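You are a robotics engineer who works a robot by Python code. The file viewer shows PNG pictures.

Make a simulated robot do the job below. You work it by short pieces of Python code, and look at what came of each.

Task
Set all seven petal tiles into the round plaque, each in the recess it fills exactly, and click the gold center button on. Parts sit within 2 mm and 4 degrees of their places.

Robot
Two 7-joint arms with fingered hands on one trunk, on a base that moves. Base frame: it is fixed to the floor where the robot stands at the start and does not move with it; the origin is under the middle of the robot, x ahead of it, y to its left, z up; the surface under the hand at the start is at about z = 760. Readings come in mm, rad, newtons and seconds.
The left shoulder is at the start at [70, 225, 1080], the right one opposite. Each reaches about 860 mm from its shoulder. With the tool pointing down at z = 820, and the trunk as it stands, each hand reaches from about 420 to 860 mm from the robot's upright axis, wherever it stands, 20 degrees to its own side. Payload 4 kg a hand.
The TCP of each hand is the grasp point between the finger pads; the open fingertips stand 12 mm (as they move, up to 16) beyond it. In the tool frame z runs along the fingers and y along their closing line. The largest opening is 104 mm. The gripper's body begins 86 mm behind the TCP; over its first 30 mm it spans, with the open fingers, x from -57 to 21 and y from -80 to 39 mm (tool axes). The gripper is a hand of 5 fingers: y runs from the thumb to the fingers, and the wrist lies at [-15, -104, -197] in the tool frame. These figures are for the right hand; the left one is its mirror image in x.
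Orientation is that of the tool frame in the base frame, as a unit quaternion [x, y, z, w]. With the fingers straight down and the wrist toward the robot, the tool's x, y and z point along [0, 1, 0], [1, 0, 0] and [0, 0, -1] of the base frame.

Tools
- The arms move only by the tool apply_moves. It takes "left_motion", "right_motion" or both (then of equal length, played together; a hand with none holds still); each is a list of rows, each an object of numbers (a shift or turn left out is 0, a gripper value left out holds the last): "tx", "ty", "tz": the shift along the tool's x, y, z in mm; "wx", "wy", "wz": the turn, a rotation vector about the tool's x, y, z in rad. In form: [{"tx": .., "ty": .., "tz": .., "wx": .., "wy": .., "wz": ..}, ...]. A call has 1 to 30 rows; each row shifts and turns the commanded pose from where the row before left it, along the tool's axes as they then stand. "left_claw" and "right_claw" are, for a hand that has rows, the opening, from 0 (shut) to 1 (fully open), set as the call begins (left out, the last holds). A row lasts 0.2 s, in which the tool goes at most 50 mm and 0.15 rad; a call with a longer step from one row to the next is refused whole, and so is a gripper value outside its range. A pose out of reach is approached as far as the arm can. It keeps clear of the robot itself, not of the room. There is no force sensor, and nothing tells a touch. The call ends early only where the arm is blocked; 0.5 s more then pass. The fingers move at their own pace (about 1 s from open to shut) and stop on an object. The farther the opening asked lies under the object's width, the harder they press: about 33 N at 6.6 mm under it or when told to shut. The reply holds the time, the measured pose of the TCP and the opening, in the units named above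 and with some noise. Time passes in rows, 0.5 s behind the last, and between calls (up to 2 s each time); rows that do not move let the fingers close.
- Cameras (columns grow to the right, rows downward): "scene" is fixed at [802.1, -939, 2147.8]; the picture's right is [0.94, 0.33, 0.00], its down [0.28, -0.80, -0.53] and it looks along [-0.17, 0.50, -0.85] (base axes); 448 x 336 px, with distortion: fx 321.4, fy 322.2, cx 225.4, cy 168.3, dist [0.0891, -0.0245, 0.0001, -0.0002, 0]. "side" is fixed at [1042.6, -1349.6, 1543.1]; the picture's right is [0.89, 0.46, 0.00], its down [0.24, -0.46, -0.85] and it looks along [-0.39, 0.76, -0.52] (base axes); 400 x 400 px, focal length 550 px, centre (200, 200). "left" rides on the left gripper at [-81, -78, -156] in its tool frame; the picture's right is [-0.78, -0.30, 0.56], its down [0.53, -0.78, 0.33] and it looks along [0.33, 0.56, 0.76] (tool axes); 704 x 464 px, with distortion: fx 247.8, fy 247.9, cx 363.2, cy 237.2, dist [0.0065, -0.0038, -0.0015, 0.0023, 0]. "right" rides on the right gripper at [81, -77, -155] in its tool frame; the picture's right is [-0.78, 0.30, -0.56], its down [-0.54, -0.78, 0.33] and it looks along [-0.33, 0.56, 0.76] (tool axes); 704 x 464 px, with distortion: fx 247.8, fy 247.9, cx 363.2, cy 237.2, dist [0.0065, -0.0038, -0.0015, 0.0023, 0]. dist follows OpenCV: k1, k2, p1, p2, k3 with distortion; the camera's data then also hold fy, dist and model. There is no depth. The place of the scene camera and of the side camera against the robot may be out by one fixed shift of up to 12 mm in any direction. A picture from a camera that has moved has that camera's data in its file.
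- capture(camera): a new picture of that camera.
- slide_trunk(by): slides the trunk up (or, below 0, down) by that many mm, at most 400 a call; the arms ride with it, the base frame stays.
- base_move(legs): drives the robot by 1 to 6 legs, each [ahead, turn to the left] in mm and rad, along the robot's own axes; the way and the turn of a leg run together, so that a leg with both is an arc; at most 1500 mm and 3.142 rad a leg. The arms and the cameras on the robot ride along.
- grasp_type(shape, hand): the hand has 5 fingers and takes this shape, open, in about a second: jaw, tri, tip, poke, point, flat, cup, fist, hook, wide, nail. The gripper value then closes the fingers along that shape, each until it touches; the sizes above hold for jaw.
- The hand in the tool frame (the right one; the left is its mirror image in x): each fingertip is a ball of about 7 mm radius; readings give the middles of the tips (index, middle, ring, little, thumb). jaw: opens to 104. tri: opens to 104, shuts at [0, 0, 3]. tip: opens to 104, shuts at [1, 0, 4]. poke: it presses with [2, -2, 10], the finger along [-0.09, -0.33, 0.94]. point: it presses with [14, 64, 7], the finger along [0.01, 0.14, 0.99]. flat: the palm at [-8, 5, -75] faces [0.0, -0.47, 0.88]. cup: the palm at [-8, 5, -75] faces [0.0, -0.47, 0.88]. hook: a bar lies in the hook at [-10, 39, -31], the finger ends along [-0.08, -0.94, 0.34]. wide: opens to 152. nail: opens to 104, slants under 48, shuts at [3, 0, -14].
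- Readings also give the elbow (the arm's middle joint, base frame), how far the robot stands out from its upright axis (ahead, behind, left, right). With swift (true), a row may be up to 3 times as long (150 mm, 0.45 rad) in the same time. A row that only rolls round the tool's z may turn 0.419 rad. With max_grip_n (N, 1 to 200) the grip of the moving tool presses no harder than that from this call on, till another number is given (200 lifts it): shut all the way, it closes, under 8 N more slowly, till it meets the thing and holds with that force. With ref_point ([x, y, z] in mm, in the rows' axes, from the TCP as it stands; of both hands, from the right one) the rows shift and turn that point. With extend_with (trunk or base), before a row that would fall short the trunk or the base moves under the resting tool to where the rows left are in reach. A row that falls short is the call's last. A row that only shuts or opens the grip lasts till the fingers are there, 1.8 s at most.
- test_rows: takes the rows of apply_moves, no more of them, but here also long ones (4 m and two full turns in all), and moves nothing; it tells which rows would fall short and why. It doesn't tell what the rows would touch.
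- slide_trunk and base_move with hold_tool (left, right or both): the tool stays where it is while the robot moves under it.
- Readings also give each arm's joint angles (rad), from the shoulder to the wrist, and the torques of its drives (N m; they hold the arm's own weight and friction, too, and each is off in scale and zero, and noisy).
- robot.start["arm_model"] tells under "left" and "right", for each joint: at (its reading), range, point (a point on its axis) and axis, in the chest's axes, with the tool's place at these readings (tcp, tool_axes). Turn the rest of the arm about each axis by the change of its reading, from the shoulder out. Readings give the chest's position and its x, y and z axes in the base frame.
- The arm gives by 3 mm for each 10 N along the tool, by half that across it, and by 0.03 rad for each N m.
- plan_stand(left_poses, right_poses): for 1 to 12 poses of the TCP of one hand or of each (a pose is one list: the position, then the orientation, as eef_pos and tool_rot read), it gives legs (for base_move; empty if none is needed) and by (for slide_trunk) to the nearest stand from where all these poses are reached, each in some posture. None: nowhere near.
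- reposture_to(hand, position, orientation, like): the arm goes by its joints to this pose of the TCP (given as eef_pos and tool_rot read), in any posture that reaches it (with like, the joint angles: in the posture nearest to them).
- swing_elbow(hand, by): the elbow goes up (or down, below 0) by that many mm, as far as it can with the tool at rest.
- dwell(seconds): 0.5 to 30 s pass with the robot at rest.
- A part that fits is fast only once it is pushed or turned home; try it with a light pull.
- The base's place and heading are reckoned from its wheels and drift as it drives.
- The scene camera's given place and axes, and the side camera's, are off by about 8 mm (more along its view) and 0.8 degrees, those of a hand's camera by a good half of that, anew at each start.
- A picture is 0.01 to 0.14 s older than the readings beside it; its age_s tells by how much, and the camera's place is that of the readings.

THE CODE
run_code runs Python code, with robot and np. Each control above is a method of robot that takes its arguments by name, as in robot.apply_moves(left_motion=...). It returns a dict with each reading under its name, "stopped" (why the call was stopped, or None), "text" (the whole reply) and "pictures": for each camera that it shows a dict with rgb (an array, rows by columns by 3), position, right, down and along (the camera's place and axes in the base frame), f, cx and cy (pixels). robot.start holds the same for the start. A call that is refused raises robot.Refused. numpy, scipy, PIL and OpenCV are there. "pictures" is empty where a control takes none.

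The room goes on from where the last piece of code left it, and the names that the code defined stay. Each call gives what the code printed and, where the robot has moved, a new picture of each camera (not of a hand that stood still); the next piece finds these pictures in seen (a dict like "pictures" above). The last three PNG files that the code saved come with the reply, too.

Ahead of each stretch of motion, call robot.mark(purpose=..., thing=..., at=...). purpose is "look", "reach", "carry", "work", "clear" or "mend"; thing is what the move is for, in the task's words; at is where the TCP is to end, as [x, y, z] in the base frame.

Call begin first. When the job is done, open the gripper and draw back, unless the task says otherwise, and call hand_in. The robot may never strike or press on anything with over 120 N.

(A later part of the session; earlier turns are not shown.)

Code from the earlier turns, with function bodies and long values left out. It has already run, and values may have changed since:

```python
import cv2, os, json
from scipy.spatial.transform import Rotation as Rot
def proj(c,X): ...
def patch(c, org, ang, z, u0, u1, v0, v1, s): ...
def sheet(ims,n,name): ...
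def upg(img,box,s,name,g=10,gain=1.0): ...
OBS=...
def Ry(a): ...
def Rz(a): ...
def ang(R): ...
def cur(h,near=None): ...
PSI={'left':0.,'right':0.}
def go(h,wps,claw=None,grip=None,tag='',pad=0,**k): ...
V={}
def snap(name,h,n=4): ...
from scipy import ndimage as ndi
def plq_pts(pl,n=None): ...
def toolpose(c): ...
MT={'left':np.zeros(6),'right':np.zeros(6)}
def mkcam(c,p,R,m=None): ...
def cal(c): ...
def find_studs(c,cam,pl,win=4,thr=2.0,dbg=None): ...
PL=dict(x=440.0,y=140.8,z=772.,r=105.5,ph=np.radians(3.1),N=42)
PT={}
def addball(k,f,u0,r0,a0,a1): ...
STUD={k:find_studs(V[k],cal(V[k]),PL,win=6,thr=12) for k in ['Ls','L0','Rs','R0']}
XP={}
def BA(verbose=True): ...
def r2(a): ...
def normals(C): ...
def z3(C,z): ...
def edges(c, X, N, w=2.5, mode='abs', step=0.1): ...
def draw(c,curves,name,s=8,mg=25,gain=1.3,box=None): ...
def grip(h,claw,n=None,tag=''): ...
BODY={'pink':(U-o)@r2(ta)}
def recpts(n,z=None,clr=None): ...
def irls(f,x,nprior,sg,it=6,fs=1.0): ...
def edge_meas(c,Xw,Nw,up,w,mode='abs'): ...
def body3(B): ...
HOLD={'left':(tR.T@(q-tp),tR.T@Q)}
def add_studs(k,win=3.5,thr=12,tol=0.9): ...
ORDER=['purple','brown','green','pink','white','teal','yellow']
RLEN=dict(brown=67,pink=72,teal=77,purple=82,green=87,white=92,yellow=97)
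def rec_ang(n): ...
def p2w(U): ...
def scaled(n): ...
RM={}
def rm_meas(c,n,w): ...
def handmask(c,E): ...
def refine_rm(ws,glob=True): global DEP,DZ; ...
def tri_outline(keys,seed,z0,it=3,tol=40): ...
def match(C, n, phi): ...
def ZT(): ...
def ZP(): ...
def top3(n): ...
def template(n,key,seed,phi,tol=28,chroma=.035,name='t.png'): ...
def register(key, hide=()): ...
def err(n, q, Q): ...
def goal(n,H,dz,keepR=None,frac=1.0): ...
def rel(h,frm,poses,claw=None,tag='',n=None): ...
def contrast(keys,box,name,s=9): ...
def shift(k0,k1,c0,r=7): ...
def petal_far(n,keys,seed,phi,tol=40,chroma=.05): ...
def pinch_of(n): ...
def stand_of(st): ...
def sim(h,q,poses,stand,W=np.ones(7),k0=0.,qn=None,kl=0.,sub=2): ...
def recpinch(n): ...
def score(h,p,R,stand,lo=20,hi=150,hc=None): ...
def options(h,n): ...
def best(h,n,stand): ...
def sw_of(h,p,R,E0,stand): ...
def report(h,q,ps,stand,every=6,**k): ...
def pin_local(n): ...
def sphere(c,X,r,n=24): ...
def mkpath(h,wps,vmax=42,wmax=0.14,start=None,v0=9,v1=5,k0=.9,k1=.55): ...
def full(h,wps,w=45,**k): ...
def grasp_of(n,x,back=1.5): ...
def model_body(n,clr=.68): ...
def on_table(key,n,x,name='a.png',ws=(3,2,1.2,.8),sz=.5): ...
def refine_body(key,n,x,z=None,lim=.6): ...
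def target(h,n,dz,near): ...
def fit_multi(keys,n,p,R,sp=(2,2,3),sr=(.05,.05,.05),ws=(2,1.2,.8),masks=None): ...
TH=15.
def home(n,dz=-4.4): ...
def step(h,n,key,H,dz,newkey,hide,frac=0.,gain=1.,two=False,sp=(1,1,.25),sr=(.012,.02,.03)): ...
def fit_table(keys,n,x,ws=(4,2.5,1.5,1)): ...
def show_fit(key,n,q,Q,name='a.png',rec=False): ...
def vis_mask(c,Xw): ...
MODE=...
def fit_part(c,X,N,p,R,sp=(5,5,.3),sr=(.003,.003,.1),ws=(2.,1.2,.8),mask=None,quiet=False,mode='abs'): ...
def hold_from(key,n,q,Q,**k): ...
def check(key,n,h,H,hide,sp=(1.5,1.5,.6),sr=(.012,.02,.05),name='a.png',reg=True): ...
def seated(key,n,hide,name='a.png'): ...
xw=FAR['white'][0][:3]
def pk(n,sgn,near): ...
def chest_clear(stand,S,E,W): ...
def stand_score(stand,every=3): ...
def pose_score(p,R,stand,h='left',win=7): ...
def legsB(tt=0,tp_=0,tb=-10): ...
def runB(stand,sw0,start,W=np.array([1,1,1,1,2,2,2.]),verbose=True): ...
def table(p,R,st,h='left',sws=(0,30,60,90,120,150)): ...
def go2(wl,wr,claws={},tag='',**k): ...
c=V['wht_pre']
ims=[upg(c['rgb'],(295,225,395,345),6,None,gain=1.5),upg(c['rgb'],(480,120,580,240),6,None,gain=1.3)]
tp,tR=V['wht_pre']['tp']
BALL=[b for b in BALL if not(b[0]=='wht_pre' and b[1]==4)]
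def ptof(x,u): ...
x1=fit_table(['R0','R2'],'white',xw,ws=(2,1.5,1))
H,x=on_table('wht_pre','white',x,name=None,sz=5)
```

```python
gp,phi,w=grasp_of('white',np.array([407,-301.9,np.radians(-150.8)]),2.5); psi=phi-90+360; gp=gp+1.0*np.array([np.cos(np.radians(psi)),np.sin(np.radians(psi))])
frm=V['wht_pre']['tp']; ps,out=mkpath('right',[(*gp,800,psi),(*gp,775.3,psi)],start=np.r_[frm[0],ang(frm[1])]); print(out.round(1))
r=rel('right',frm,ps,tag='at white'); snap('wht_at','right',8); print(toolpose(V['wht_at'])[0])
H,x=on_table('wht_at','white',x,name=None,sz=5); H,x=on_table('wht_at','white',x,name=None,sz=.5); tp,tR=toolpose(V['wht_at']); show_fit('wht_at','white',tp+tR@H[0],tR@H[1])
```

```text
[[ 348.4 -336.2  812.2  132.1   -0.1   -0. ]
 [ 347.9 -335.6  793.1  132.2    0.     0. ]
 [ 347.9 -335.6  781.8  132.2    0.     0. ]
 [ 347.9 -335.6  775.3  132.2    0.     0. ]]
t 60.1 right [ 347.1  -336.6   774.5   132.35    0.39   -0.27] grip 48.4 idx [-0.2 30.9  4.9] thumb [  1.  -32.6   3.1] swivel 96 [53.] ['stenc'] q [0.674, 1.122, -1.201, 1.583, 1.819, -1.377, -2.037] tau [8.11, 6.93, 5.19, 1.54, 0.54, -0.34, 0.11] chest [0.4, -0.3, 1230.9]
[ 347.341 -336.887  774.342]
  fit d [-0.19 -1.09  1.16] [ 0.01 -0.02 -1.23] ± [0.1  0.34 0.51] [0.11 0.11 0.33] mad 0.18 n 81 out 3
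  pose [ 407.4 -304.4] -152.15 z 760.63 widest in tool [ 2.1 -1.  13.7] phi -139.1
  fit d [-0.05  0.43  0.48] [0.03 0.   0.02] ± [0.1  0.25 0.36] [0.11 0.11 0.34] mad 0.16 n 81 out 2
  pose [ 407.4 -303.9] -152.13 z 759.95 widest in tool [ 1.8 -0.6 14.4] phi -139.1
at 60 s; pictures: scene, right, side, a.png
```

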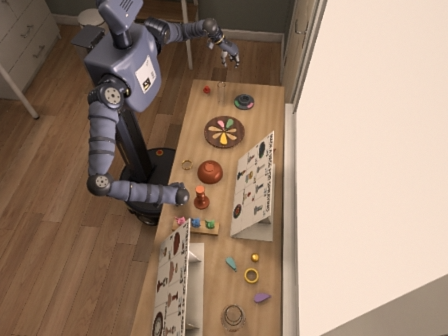

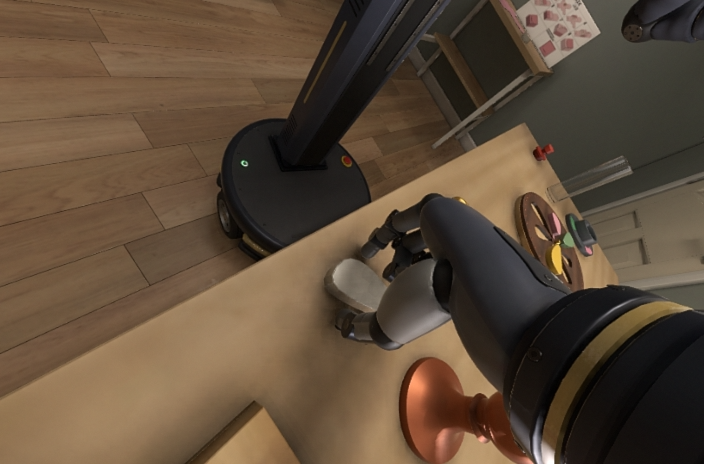

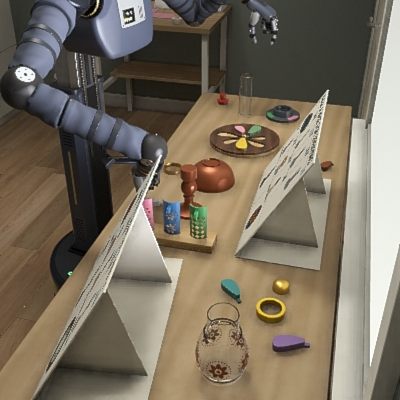

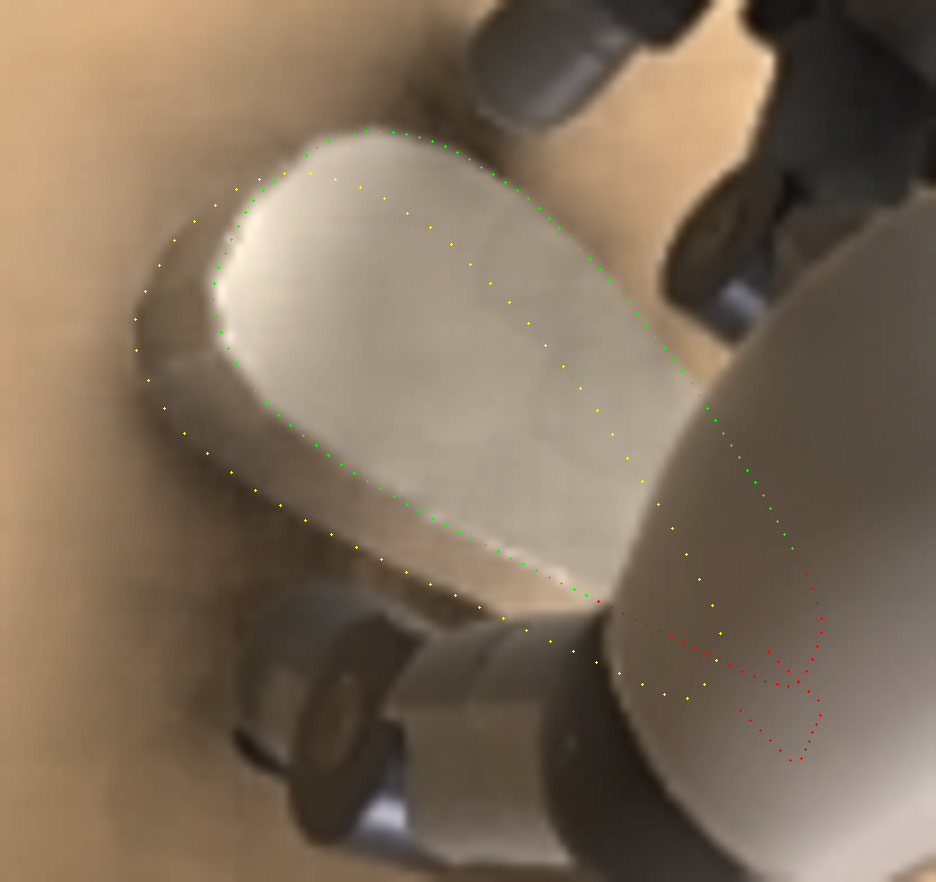

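```python
def vis_mask(c,Xw):
    u=proj(c,Xw); h=c['hand']; th=np.array(c['st'][h+'_fingertips'][4],float); th[0]=0; th[2]=3.2; c0=mkcam(c,np.zeros(3),np.eye(3)); m=np.ones(len(u),bool)
    for d,r in (((0,0,0),10),((0,-2,-8),11),((0,-4,-16),11.5),((0,-6,-24),11.5),((0,-8,-32),11.5),((0,-10,-42),12.5),((0,-12,-52),14),((0,-13,-62),16)):
        X=th+d; uc=proj(c0,X); m&=np.linalg.norm(u-uc,axis=1)>r*248/np.linalg.norm(X-c0['position'])*1.05
    uu=u.copy()
    if h=='right': uu[:,0]=719.5-uu[:,0]
    k=(th[1]+32)*.25   # thumb base moves in as the pinch closes
    poly=np.array([(200,250),(285,252),(305,258),(322,271-k),(335,286-k),(345,308-k),(350,330),(200,464)],np.float32)
    m&=np.array([cv2.pointPolygonTest(poly,(float(a),float(b)),False)<0 for a,b in uu]); return m*1.
c=cal(V['wht_at']); X,N=top3('white'); q0=np.r_[407.3,-303,ZT()]; Q0_=Rz(np.radians(-151.2)); m=vis_mask(c,q0+X@Q0_.T)
near=(X[:,1]>0)&(X[:,0]<66); print(m.sum(),(m*near).sum())
for nm,mm in (('all',m),('no near',m*~near)):
    for sz in (.3,5):
        q,Q=fit_part(c,X,N,q0,Q0_,sp=(5,5,sz),sr=(.002,.002,.1),mask=mm,mode=MODE['white']); print(nm,sz,q.round(2),np.degrees(np.arctan2(Q[1,0],Q[0,0])).round(2))
# residual offsets with the yaw held at the value of the earlier views
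q,Q=fit_part(c,X,N,q0,Rz(np.radians(-150.9)),sp=(5,5,.4),sr=(.002,.002,.0005),mask=m,mode=MODE['white']); print(q)
off,g,_,_=edges(c,q+X@Q.T,N@Q.T,w=1.2,mode=MODE['white']); print(np.c_[X[:,:2],off,g][m>0][::3].round(2))
c2=cal(V['wht_pre']); q2,Q2=fit_part(c2,X,N,np.r_[407,-302,ZT()],Rz(np.radians(-150.9)),sp=(5,5,.4),sr=(.002,.002,.0005),mask=vis_mask(c2,np.r_[407,-302,ZT()]+X@Q.T),mode=MODE['white'])
off2,g2,_,_=edges(c2,q2+X@Q2.T,N@Q2.T,w=1.2,mode=MODE['white']); print(off2[m>0][::3].round(2))
```

```text
79.0 16.0
  fit d [-0.36 -0.02  0.21] [ 0.04  0.01 -0.99] ± [0.1  0.19 0.26] [0.11 0.11 0.35] mad 0.15 n 78 out 1
all 0.3 [ 407.39 -303.81  759.68] -152.19
  fit d [-0.3  -0.56  1.05] [ 0.01 -0.01 -1.02] ± [0.1  0.34 0.52] [0.11 0.11 0.34] mad 0.15 n 78 out 2
all 5 [ 407.47 -304.38  760.52] -152.22
  fit d [-0.65  0.39 -0.04] [-0.   -0.01 -0.02] ± [0.15 0.26 0.29] [0.11 0.11 0.5 ] mad 0.12 n 63 out 1
no near 0.3 [ 406.66 -302.63  759.43] -151.22
  fit d [-0.74  0.72 -0.49] [ 0.   -0.    0.18] ± [0.25 0.78 0.99] [0.11 0.11 0.73] mad 0.12 n 63 out 1
no near 5 [ 406.48 -302.13  758.97] -151.02
  fit d [-0.79  0.53  0.13] [-0.02  0.03 -0.  ] ± [0.08 0.22 0.33] [0.11 0.11 0.03] mad 0.18 n 78 out 6
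[ 406.504 -302.481  759.559]
[[ 47.88 -13.18  -0.11  18.  ]
 [ 52.12 -13.73  -0.41  15.2 ]
 [ 56.37 -14.24  -0.19  16.2 ]
 [ 60.64 -14.55   0.08  21.79]
 [ 64.92 -14.48   0.18  31.33]
 [ 69.2  -14.45  -0.05  21.54]
 [ 73.42 -13.74  -0.07  74.02]
 [ 77.56 -12.68   0.18  59.75]
 [ 81.5  -11.04  -0.14  60.05]
 [ 85.08  -8.69  -0.07  70.1 ]
 [ 87.89  -5.49  -0.04  71.3 ]
 [ 89.84  -1.7    0.26  58.96]
 [ 90.76   2.48  -0.4   66.88]
 [ 91.38   6.7    0.11  76.88]
 [ 90.8   10.93   0.64  77.72]
 [ 89.69  15.03  -0.08  99.98]
 [ 86.61  17.87   0.09  76.35]
 [ 82.59  19.31  -0.2   59.51]
 [ 78.34  19.67  -0.17  52.92]
 [ 74.08  19.29  -0.34  42.51]
 [ 69.85  18.64  -0.07  34.58]
 [ 65.7   17.6   -0.26  48.37]
 [ 61.55  16.54   0.42  47.58]
 [ 57.46  15.28   0.23  36.34]
 [ 53.37  14.01   0.36  63.58]
 [ 49.29  12.7    0.43  34.73]
 [ 45.21  11.42   1.72  27.63]]
  fit d [0.02 0.1  0.23] [ 0.03 -0.02  0.  ] ± [0.08 0.19 0.34] [0.11 0.11 0.03] mad 0.10 n 88 out 0
[ 0.25  0.01  0.08  0.12  0.14 -0.21 -0.08 -0.06 -0.2   0.01 -0.14  0.42 -0.09  0.02  0.03  0.17  0.15 -0.23 -0.06 -0.21  0.04 -0.13  0.07  0.27  0.03  0.57
  1.04]
at 60 s; pictures: none, as the robot has not moved
```

```python
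def refine_body(key,n,q,Q,lim=.6,sm=.7):
    c=cal(V[key]); B=BODY[n]; N=normals(B)
    off,g,_,_=edges(c,q+z3(B,TH)@Q.T,z3(N,0)@Q.T,w=.9,mode=MODE[n]); w=np.clip(g/20,0,1)**2*ndi.minimum_filter1d(vis_mask(c,q+z3(B,TH)@Q.T),5,mode='wrap')*(np.abs(off)<.8)
    d=ndi.gaussian_filter1d(off*w,sm,mode='wrap')/(ndi.gaussian_filter1d(w,sm,mode='wrap')+.15); BODY[n]=B+N*np.clip(d,-lim,lim)[:,None]
    xm,_=match(BODY[n],n,13.5)
refine_body('wht_pre','white',q2,Q2)
NONEAR={'white':lambda X:~((X[:,1]>0)&(X[:,0]<66))}
def hold_from(key,n,q,Q,**k):
    c=V[key]; tp,tR=c.get('tp') or toolpose(c); X,N=top3(n); m=vis_mask(cal(c),q+X@Q.T)
    if n in NONEAR: m=m*NONEAR[n](X)
    q,Q=fit_part(cal(c),X,N,q,Q,mask=m,mode=MODE[n],**k); return (tR.T@(q-tp),tR.T@Q),q,Q
Ha,x=on_table('wht_at','white',np.array([406.5,-302.5,np.radians(-151)]),name=None,sz=.3,ws=(1.2,.8))
r=grip('right',0,10,'close white'); snap('wht_closed','right',8); V['wht_closed']['tp']=toolpose(V['wht_at']); print(toolpose(V['wht_closed'])[0])
Hb,x=on_table('wht_closed','white',x,name=None,sz=.2,ws=(2,1.2,.8)); HOLD['right']=Hb
tp,tR=V['wht_closed']['tp']; show_fit('wht_closed','white',tp+tR@Hb[0],tR@Hb[1])
```

```text
white pose [-0.  -0.1] 0.05 clr 0.66 rms 0.10 u range 21.37 91.46
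  fit d [0.14 0.02 0.01] [ 0.01  0.01 -0.34] ± [0.14 0.25 0.29] [0.11 0.11 0.47] mad 0.11 n 64 out 1
  pose [ 406.8 -302.8] -151.34 z 759.46 widest in tool [ 1.7 -0.3 14.9] phi -138.3
t 61.8 right [ 347.1  -336.5   774.2   132.35    0.28   -0.23] grip 28.6 idx [ 1.4 20.   3.6] thumb [ -0.1 -21.9   3.3] swivel 95 [53.] ['stenc'] q [0.674, 1.122, -1.201, 1.583, 1.817, -1.375, -2.037] tau [8.42, 7.16, 5.55, 1.88, 0.66, -0.46, 0.16] chest [0.3, -0.4, 1230.9]
[ 347.324 -336.8    774.078]
  fit d [-0.5  0.8  0. ] [-0.    0.    0.05] ± [0.2  0.28 0.2 ] [0.11 0.11 0.74] mad 0.14 n 52 out 5
  pose [ 406.3 -301.9] -151.29 z 759.46 widest in tool [ 1.5  0.6 14.9] phi -138.3
at 62 s; pictures: scene, right, side, a.png
```

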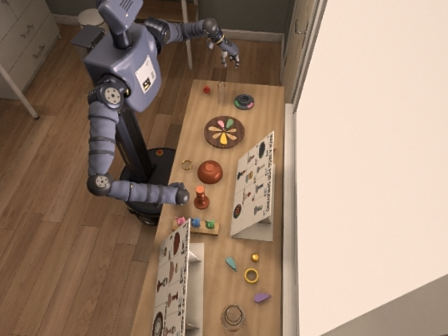

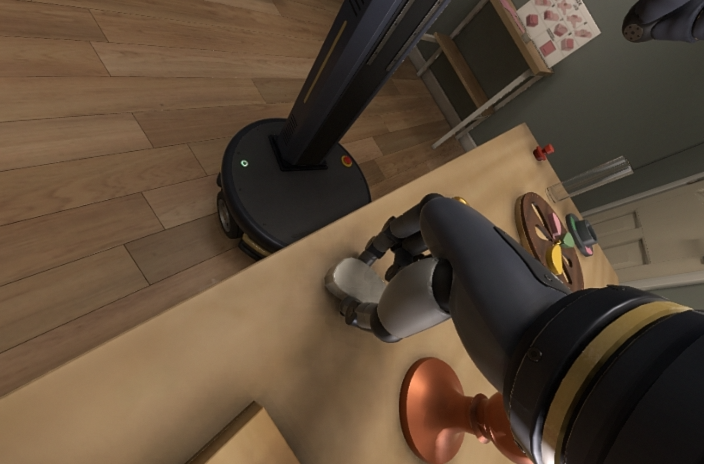

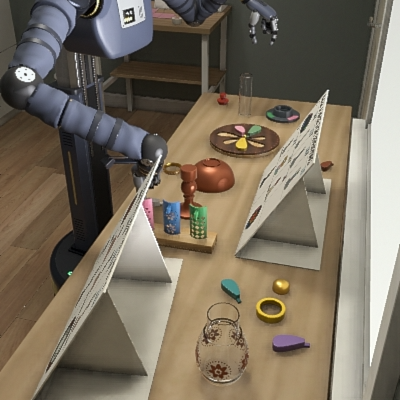

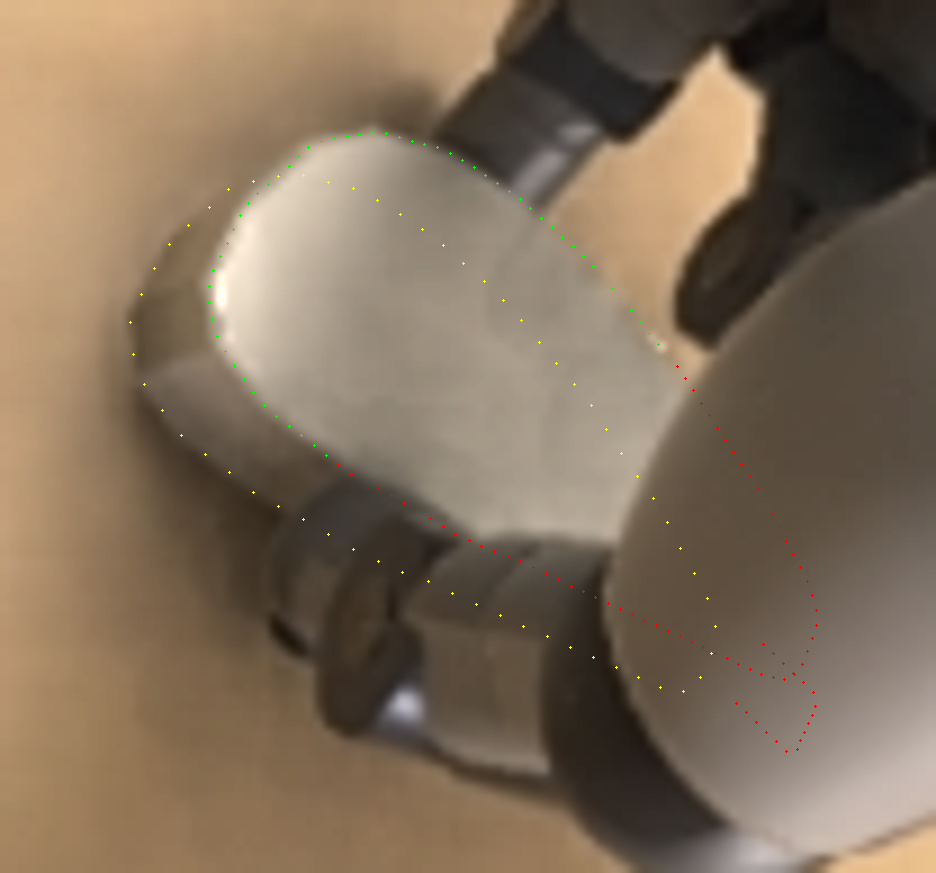

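```python
def pitched(H,n,deg):
    # in-hand pose after the petal has drooped (tab down) by deg about the pinch line
    m=np.array([RLEN[n]*.74,2,10.5]); Q=H[1]@Ry(np.radians(deg)); return (H[0]+H[1]@m-Q@m,Q)
def goal2(n,H,z0,d=0.,pitch=0.,keepR=None):
    # petal displaced outward by d, underside at the pinch z0 over the rim, pitched (negative: tab down)
    A=Rz(PL['ph']+rec_ang(n)); R=A@Ry(np.radians(pitch))@H[1].T
    if keepR is not None:
        w=Rot.from_matrix(R@keepR.T).as_rotvec(); w[:2]=0; R=Rot.from_rotvec(w).as_matrix()@keepR
    m=np.array([RLEN[n]*.74,2,0]); p=np.array([PL['x'],PL['y'],ZP()+z0])+A@(m+(d,0,0))-R@(H[0]+H[1]@m); return p,R
def wp(pR,near):
    a=list(ang(pR[1])); a[0]=(a[0]-near+180)%360-180+near; return np.r_[pR[0],a]
Hd=pitched(HOLD['right'],'white',-1.6)
T=wp(goal2('white',Hd,6.5,12,-3.2),104); print(T); s0=cur('right',PSI['right'])
wps=[(s0[0]-1,s0[1]+2,805,s0[3]),(322,-200,845,124),(330,-20,840,111,T[4]),(T[0],T[1]-4,818,T[3],T[4],T[5]),T]
ps,out=full('right',wps,w=32)
X,_=top3('white'); print('petal clearance',min(min(f(p+(X@Hd[1].T+Hd[0])@R.T).min() for f in OBS.values()) for p,R in ps))
robot.mark(purpose='carry',thing='white petal tile',at=[365.,132.5,790.])
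r=go('right',wps,tag='hover white'); snap('wht_hov','right',8); snap('L2','left',6); print(toolpose(V['wht_hov'])[0])
```

```text
[353.042 131.594 797.957 104.134   1.956  -0.627]
16 rows; min clearance (47, 'stenc') at row 0 | every row is in reach
   arm clearance (68, 'stenc', 0) limit margin (np.float64(0.48), 'J4', 6) swivel [96, 76, 56, 54] q [ 0.77  0.17 -1.35  1.57  1.17 -1.06 -0.61]
petal clearance 23.165939355044323
t 65.4 right [352.3  131.7  796.7  104.37   1.79  -0.46] grip 28.6 idx [ 1.4 20.   3.6] thumb [ -0.1 -21.9   3.3] swivel 57 [133.] ['bowl'] q [0.799, 0.175, -1.391, 1.571, 1.187, -1.03, -0.592] tau [12.16, -4.45, 5.79, 4.61, 0.46, 0.63, 0.1] chest [-0.4, 0.5, 1231.1]
[352.863 132.137 796.259]
at 65 s; pictures: scene, right, side
```

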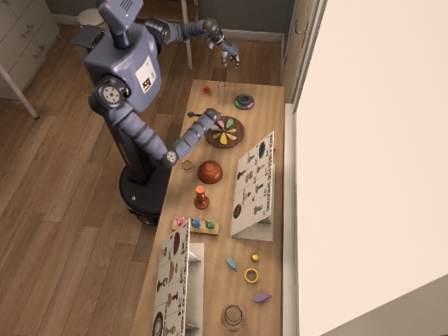

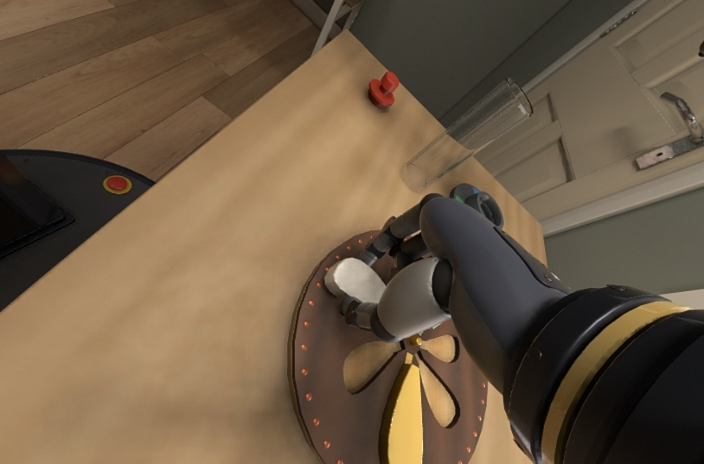

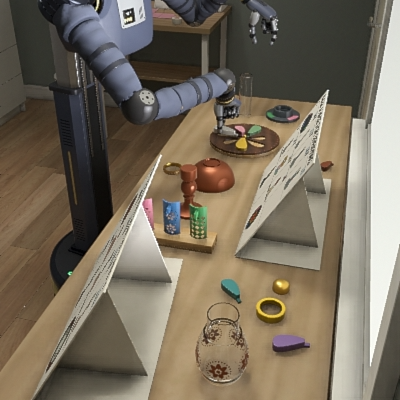

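```python
import inspect, time
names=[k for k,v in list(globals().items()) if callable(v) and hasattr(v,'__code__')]
print(names)
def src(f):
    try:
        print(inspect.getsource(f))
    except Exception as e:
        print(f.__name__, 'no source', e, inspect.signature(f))
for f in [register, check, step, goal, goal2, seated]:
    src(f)
```

```text
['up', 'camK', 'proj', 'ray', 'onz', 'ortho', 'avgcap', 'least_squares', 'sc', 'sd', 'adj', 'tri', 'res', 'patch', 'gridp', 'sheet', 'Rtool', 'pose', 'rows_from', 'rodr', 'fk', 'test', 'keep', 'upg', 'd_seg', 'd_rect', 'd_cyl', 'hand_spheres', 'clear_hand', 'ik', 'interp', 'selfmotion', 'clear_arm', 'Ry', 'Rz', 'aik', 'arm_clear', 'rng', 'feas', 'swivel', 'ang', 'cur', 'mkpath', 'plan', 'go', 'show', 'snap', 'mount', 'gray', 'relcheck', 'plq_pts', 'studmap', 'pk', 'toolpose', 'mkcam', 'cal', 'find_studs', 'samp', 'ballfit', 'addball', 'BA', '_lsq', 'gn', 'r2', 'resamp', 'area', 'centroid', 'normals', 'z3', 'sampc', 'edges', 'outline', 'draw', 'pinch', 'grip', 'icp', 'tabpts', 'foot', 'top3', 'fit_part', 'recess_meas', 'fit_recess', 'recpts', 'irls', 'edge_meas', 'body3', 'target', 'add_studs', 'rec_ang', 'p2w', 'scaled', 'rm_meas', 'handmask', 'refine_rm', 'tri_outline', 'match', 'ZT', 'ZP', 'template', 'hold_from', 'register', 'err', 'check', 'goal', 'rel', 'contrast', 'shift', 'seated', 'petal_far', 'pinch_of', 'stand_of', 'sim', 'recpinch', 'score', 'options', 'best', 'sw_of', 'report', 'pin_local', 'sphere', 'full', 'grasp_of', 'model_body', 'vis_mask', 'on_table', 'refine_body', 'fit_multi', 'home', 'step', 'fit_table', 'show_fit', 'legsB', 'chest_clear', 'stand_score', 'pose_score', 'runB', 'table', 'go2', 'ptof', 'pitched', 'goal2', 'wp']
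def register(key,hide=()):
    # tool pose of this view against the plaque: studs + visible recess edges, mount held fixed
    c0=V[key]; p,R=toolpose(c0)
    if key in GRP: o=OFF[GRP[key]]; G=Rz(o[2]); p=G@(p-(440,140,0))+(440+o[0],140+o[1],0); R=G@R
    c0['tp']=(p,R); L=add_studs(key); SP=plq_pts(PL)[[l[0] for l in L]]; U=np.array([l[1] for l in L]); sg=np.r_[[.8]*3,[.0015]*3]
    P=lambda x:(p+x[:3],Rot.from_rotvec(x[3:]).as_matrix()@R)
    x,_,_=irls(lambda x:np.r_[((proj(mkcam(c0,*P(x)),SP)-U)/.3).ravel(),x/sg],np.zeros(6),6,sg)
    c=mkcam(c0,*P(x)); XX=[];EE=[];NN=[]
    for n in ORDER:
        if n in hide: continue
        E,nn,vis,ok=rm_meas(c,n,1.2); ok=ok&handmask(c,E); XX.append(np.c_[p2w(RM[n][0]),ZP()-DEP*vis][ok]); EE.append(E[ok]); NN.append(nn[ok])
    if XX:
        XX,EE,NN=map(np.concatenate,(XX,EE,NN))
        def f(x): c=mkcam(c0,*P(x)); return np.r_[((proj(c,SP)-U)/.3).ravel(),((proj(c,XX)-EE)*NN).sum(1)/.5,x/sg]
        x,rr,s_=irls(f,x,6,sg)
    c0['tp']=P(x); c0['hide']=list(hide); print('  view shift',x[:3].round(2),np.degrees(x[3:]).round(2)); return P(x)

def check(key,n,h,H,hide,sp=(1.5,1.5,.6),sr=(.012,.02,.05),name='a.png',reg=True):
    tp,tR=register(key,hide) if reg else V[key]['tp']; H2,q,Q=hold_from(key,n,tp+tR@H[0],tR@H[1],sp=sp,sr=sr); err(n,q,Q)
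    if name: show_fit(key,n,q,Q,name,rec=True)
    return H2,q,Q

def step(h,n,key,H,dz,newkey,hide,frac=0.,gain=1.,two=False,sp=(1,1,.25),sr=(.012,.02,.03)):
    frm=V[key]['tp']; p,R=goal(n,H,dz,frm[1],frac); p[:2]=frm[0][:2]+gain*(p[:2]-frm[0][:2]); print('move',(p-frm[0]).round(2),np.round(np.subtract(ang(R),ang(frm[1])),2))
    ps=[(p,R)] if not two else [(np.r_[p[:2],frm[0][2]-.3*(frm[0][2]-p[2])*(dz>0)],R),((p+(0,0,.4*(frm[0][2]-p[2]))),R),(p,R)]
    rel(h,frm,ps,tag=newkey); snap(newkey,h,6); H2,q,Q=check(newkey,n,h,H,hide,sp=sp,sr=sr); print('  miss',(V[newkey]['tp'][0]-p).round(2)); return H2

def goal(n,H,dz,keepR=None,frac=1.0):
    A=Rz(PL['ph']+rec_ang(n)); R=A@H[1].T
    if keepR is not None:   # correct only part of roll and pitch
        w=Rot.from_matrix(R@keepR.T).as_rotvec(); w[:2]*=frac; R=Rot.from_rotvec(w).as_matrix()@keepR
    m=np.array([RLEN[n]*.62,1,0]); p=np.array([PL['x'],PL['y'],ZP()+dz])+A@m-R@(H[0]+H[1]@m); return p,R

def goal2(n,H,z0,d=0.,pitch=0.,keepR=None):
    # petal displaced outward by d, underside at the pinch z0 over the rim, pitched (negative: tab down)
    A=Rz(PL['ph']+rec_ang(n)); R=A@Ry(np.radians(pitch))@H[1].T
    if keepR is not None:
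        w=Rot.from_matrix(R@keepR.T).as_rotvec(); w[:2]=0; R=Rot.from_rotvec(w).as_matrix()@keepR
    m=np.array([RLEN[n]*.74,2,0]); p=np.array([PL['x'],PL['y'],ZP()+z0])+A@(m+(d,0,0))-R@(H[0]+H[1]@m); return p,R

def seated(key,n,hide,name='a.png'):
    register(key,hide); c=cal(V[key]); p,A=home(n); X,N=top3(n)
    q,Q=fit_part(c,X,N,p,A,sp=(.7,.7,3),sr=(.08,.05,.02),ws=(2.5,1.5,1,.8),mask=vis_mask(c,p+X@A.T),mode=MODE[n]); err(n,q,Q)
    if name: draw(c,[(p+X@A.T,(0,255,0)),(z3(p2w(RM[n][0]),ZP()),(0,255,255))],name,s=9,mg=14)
at 65 s; pictures: none, as the robot has not moved
```

```python
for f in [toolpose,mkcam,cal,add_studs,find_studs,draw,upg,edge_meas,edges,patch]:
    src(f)
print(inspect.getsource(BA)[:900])
print(MT,PL,list(V.keys()),list(STUD.keys()),BALL,HOLD['right'],Hd)
from PIL import Image
Image.fromarray(np.clip(V['wht_hov']['rgbf'],0,255).astype(np.uint8)).resize((1408,928),Image.BICUBIC).save('a.png')
Image.fromarray(np.clip(V['L2']['rgbf'],0,255).astype(np.uint8)).resize((1408,928),Image.BICUBIC).save('b.png')
```

```text
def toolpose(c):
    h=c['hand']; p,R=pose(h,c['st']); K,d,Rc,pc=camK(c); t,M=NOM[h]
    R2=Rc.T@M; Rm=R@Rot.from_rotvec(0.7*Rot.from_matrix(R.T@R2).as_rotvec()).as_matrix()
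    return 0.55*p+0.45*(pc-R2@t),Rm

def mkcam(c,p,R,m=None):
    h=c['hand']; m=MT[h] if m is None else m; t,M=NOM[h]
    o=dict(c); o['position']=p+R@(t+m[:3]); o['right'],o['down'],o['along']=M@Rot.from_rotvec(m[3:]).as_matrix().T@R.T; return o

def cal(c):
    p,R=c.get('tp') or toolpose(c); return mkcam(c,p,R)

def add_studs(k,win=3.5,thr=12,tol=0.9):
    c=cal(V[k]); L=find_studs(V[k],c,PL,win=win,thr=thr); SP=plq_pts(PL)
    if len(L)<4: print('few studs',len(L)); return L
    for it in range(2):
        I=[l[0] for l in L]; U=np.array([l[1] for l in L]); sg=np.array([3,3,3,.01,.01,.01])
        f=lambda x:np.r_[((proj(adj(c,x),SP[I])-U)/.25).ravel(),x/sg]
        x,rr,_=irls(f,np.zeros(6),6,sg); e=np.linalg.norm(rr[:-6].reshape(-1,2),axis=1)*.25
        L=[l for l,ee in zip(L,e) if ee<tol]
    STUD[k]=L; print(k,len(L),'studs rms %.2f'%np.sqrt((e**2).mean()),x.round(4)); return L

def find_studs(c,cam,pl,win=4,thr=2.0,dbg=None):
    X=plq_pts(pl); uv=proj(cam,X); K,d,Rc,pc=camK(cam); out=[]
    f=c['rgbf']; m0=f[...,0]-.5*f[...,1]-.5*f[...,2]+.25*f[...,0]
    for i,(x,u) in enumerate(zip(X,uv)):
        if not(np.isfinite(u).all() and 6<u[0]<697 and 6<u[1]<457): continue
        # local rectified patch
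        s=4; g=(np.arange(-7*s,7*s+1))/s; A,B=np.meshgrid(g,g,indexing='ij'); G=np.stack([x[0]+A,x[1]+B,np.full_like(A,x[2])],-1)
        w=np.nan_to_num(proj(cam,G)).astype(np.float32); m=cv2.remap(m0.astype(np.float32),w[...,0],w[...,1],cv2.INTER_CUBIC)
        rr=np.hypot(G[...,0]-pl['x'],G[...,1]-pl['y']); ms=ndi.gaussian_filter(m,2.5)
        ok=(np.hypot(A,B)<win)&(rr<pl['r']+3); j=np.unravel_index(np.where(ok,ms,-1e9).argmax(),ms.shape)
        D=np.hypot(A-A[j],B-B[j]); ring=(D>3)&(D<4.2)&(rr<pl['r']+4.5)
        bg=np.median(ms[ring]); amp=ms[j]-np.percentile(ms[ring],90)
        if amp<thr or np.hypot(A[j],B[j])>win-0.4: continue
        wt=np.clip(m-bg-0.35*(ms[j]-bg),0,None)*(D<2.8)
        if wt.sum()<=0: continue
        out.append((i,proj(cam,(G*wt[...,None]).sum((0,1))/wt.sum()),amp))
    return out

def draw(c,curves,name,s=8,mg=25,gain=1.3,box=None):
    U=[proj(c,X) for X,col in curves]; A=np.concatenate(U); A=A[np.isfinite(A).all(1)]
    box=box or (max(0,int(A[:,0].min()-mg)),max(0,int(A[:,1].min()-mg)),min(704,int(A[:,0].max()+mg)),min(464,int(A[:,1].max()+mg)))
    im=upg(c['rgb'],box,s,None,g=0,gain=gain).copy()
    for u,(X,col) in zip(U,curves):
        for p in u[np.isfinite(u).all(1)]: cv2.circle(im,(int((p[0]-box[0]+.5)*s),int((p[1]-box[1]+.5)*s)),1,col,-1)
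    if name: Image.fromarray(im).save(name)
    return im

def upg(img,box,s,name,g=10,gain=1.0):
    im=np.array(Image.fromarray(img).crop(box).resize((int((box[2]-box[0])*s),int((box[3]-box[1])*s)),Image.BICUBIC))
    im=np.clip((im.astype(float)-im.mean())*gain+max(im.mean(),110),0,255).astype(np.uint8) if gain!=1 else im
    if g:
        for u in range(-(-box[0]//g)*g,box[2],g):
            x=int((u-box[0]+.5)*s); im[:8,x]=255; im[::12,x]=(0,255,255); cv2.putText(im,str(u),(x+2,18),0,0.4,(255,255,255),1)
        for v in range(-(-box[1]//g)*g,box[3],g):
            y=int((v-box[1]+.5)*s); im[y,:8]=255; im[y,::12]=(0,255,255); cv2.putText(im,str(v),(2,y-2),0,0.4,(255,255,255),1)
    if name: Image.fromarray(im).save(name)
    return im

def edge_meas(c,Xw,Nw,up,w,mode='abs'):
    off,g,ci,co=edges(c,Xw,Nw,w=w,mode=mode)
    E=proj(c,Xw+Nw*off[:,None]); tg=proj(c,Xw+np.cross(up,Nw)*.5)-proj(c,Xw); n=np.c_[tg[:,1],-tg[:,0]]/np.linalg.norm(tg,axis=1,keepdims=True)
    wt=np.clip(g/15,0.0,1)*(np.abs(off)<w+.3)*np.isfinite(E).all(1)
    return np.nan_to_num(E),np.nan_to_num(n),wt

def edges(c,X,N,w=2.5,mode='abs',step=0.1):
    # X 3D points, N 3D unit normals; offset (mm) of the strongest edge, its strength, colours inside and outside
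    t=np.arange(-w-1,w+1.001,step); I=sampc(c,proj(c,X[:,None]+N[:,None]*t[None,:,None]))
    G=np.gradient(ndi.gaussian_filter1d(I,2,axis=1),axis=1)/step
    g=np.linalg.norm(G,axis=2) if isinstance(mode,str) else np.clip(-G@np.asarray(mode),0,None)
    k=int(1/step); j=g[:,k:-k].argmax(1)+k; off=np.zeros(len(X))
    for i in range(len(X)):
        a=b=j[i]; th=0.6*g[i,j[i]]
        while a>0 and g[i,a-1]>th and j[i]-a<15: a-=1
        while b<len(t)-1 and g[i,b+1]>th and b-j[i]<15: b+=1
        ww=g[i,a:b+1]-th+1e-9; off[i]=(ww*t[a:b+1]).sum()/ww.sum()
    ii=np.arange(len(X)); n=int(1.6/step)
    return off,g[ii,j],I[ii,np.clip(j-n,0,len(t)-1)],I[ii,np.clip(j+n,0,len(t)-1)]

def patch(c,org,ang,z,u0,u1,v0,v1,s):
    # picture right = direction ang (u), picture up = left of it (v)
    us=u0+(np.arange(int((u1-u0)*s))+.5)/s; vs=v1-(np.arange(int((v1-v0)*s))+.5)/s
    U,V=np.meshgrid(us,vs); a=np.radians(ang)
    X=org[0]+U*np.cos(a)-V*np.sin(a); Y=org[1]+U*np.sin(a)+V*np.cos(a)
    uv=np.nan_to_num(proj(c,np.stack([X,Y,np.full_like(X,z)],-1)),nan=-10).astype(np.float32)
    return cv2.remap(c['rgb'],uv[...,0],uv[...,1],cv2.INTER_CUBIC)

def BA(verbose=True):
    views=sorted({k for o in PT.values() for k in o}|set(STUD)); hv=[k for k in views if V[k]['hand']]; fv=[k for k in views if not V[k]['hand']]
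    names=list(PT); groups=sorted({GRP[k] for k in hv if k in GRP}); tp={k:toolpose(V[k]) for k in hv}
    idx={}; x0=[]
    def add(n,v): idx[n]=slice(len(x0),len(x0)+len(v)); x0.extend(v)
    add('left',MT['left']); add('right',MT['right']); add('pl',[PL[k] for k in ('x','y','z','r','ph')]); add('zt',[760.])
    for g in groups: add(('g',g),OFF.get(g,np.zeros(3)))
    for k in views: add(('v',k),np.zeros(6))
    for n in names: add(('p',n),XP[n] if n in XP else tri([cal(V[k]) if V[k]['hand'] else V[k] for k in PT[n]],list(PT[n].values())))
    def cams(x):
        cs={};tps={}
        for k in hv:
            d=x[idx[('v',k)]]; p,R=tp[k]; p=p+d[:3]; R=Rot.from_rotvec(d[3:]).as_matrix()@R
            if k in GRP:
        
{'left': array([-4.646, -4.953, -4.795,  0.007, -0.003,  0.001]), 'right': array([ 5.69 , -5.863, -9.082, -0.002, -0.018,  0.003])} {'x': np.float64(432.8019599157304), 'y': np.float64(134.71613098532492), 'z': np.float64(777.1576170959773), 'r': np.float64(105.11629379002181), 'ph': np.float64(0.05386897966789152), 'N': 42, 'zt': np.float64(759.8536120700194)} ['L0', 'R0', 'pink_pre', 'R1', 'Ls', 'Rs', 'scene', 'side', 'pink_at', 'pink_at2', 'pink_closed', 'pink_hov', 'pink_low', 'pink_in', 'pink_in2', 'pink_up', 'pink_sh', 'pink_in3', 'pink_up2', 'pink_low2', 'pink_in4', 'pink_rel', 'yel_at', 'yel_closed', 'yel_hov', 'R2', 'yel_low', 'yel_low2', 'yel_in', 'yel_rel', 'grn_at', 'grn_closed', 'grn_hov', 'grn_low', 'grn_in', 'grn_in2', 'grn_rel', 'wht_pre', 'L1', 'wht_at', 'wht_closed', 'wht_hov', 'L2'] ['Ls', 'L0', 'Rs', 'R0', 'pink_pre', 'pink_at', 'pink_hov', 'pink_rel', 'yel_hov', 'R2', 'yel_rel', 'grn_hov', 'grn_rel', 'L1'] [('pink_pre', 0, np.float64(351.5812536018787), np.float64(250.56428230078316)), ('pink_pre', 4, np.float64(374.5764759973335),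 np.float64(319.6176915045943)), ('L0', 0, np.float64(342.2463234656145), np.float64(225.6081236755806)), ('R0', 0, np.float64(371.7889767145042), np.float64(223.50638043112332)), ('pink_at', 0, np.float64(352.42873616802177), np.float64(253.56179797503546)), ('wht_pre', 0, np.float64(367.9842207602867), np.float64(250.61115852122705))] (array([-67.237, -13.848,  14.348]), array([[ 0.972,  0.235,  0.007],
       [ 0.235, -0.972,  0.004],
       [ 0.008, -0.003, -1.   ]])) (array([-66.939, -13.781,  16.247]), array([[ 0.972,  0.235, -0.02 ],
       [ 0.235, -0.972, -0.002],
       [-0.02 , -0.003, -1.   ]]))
at 65 s; pictures: a.png, b.png
```

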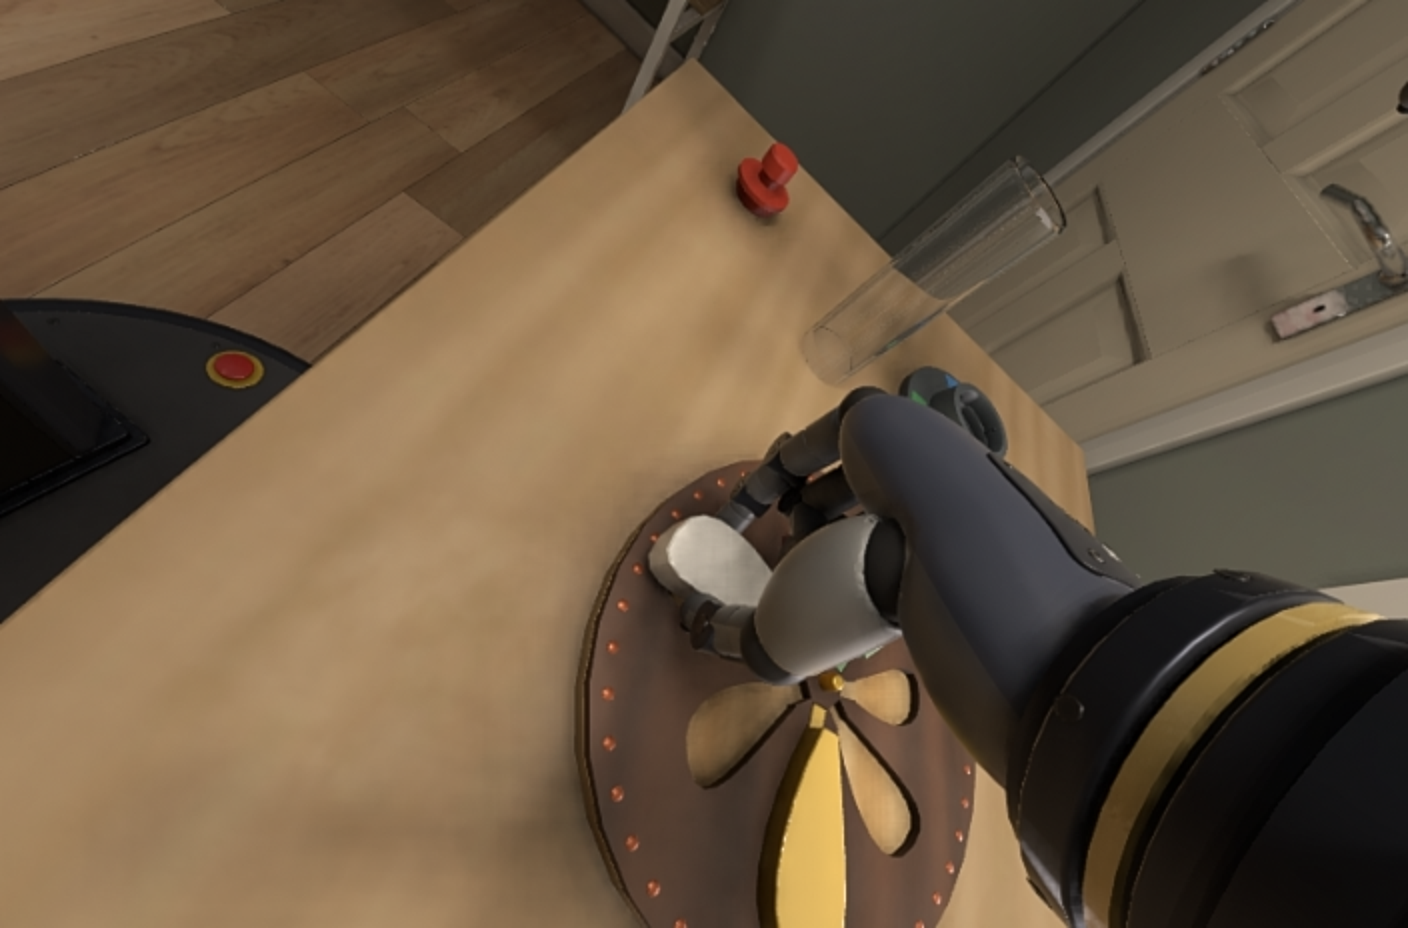

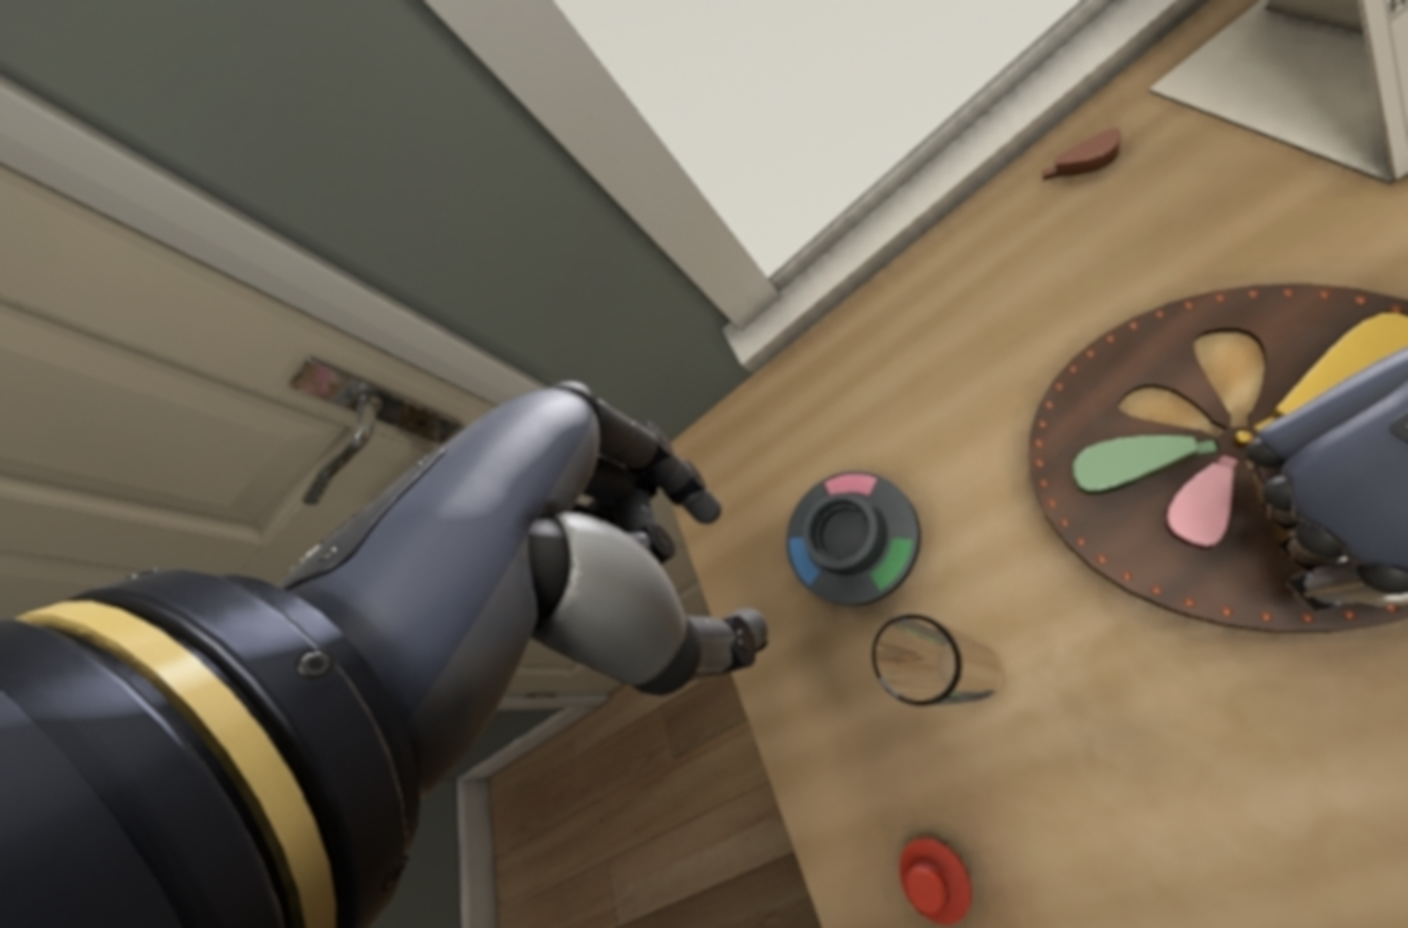

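```python
add_studs('wht_hov',win=5); add_studs('L2',win=4); BA()
add_studs('wht_hov',win=3.5); BA()
H,q,Q=check('wht_hov','white','right',Hd,['pink','yellow','green','white'],sp=(1.5,1.5,.5),sr=(.012,.012,.03))
c=cal(V['wht_hov'])
draw(c,[(plq_pts(PL),(0,255,0))]+[(z3(p2w(RM[n][0]),ZP()),(0,255,255)) for n in ORDER],'b.png',s=4,mg=10);
print(H,np.degrees(Rot.from_matrix(Hd[1].T@H[1]).as_rotvec()))
```

```text
wht_hov 18 studs rms 0.21 [-0.976 -1.287 -1.454  0.006  0.004 -0.004]
L2 29 studs rms 0.15 [ 0.724  2.164 -0.654 -0.001  0.001  0.   ]
cost 196.6 n 1074
left [-4.7333, -4.7076, -5.0145, 0.0071, -0.0028, -0.0012] ± [0.2499, 0.2379, 0.5442, 0.0005, 0.0005, 0.001]
right [5.5953, -7.0257, -8.3631, -0.0062, -0.0158, 0.0032] ± [0.4794, 0.5319, 0.5971, 0.0014, 0.0011, 0.001]
pl [433.0259, 134.7706, 777.6945, 104.9988, 0.0557] ± [0.1958, 0.1998, 0.5797, 0.0964, 0.0009]
zt [760.4702] ± [0.9933]
{'p_gtop': 1.2, 'm_left': 1.1, 'm_right': 1.9, 'v_L0': 1.1}
wht_hov 18 studs rms 0.21 [ 0.217 -0.155  0.024  0.001  0.001  0.   ]
cost 196.7 n 1074
left [-4.7302, -4.7036, -5.0066, 0.0071, -0.0028, -0.0012] ± [0.2499, 0.2379, 0.5441, 0.0005, 0.0005, 0.001]
right [5.4706, -6.9937, -8.3447, -0.0062, -0.0154, 0.0032] ± [0.4809, 0.5316, 0.5971, 0.0014, 0.0011, 0.001]
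pl [433.0288, 134.7829, 777.6905, 104.9974, 0.0557] ± [0.1959, 0.1999, 0.5797, 0.0964, 0.0009]
zt [760.447] ± [0.9935]
{'z_tF': 1.1, 'p_gtop': 1.3, 'm_left': 1.1, 'm_right': 1.8, 'v_L0': 1.1}
wht_hov 18 studs rms 0.21 [-0.742 -0.216 -0.287  0.002  0.001 -0.002]
  view shift [-1.15 -0.3   0.27] [ 0.09 -0.12 -0.13]
  fit d [-0.23 -0.75 -0.19] [-0.47  0.    0.14] ± [0.18 0.39 0.47] [0.49 0.52 0.76] mad 0.07 n 58 out 0
  err tab [13.78  0.45  1.56] mid [13.71  0.55  4.17] end [13.67  0.6   5.56] roll/pitch/yaw [ 0.48 -2.83  0.12]
(array([-66.53 , -14.461,  16.465]), array([[ 0.972,  0.233, -0.022],
       [ 0.233, -0.972,  0.006],
       [-0.02 , -0.011, -1.   ]])) [ 0.473 -0.01   0.114]
at 65 s; pictures: a.png, b.png
```

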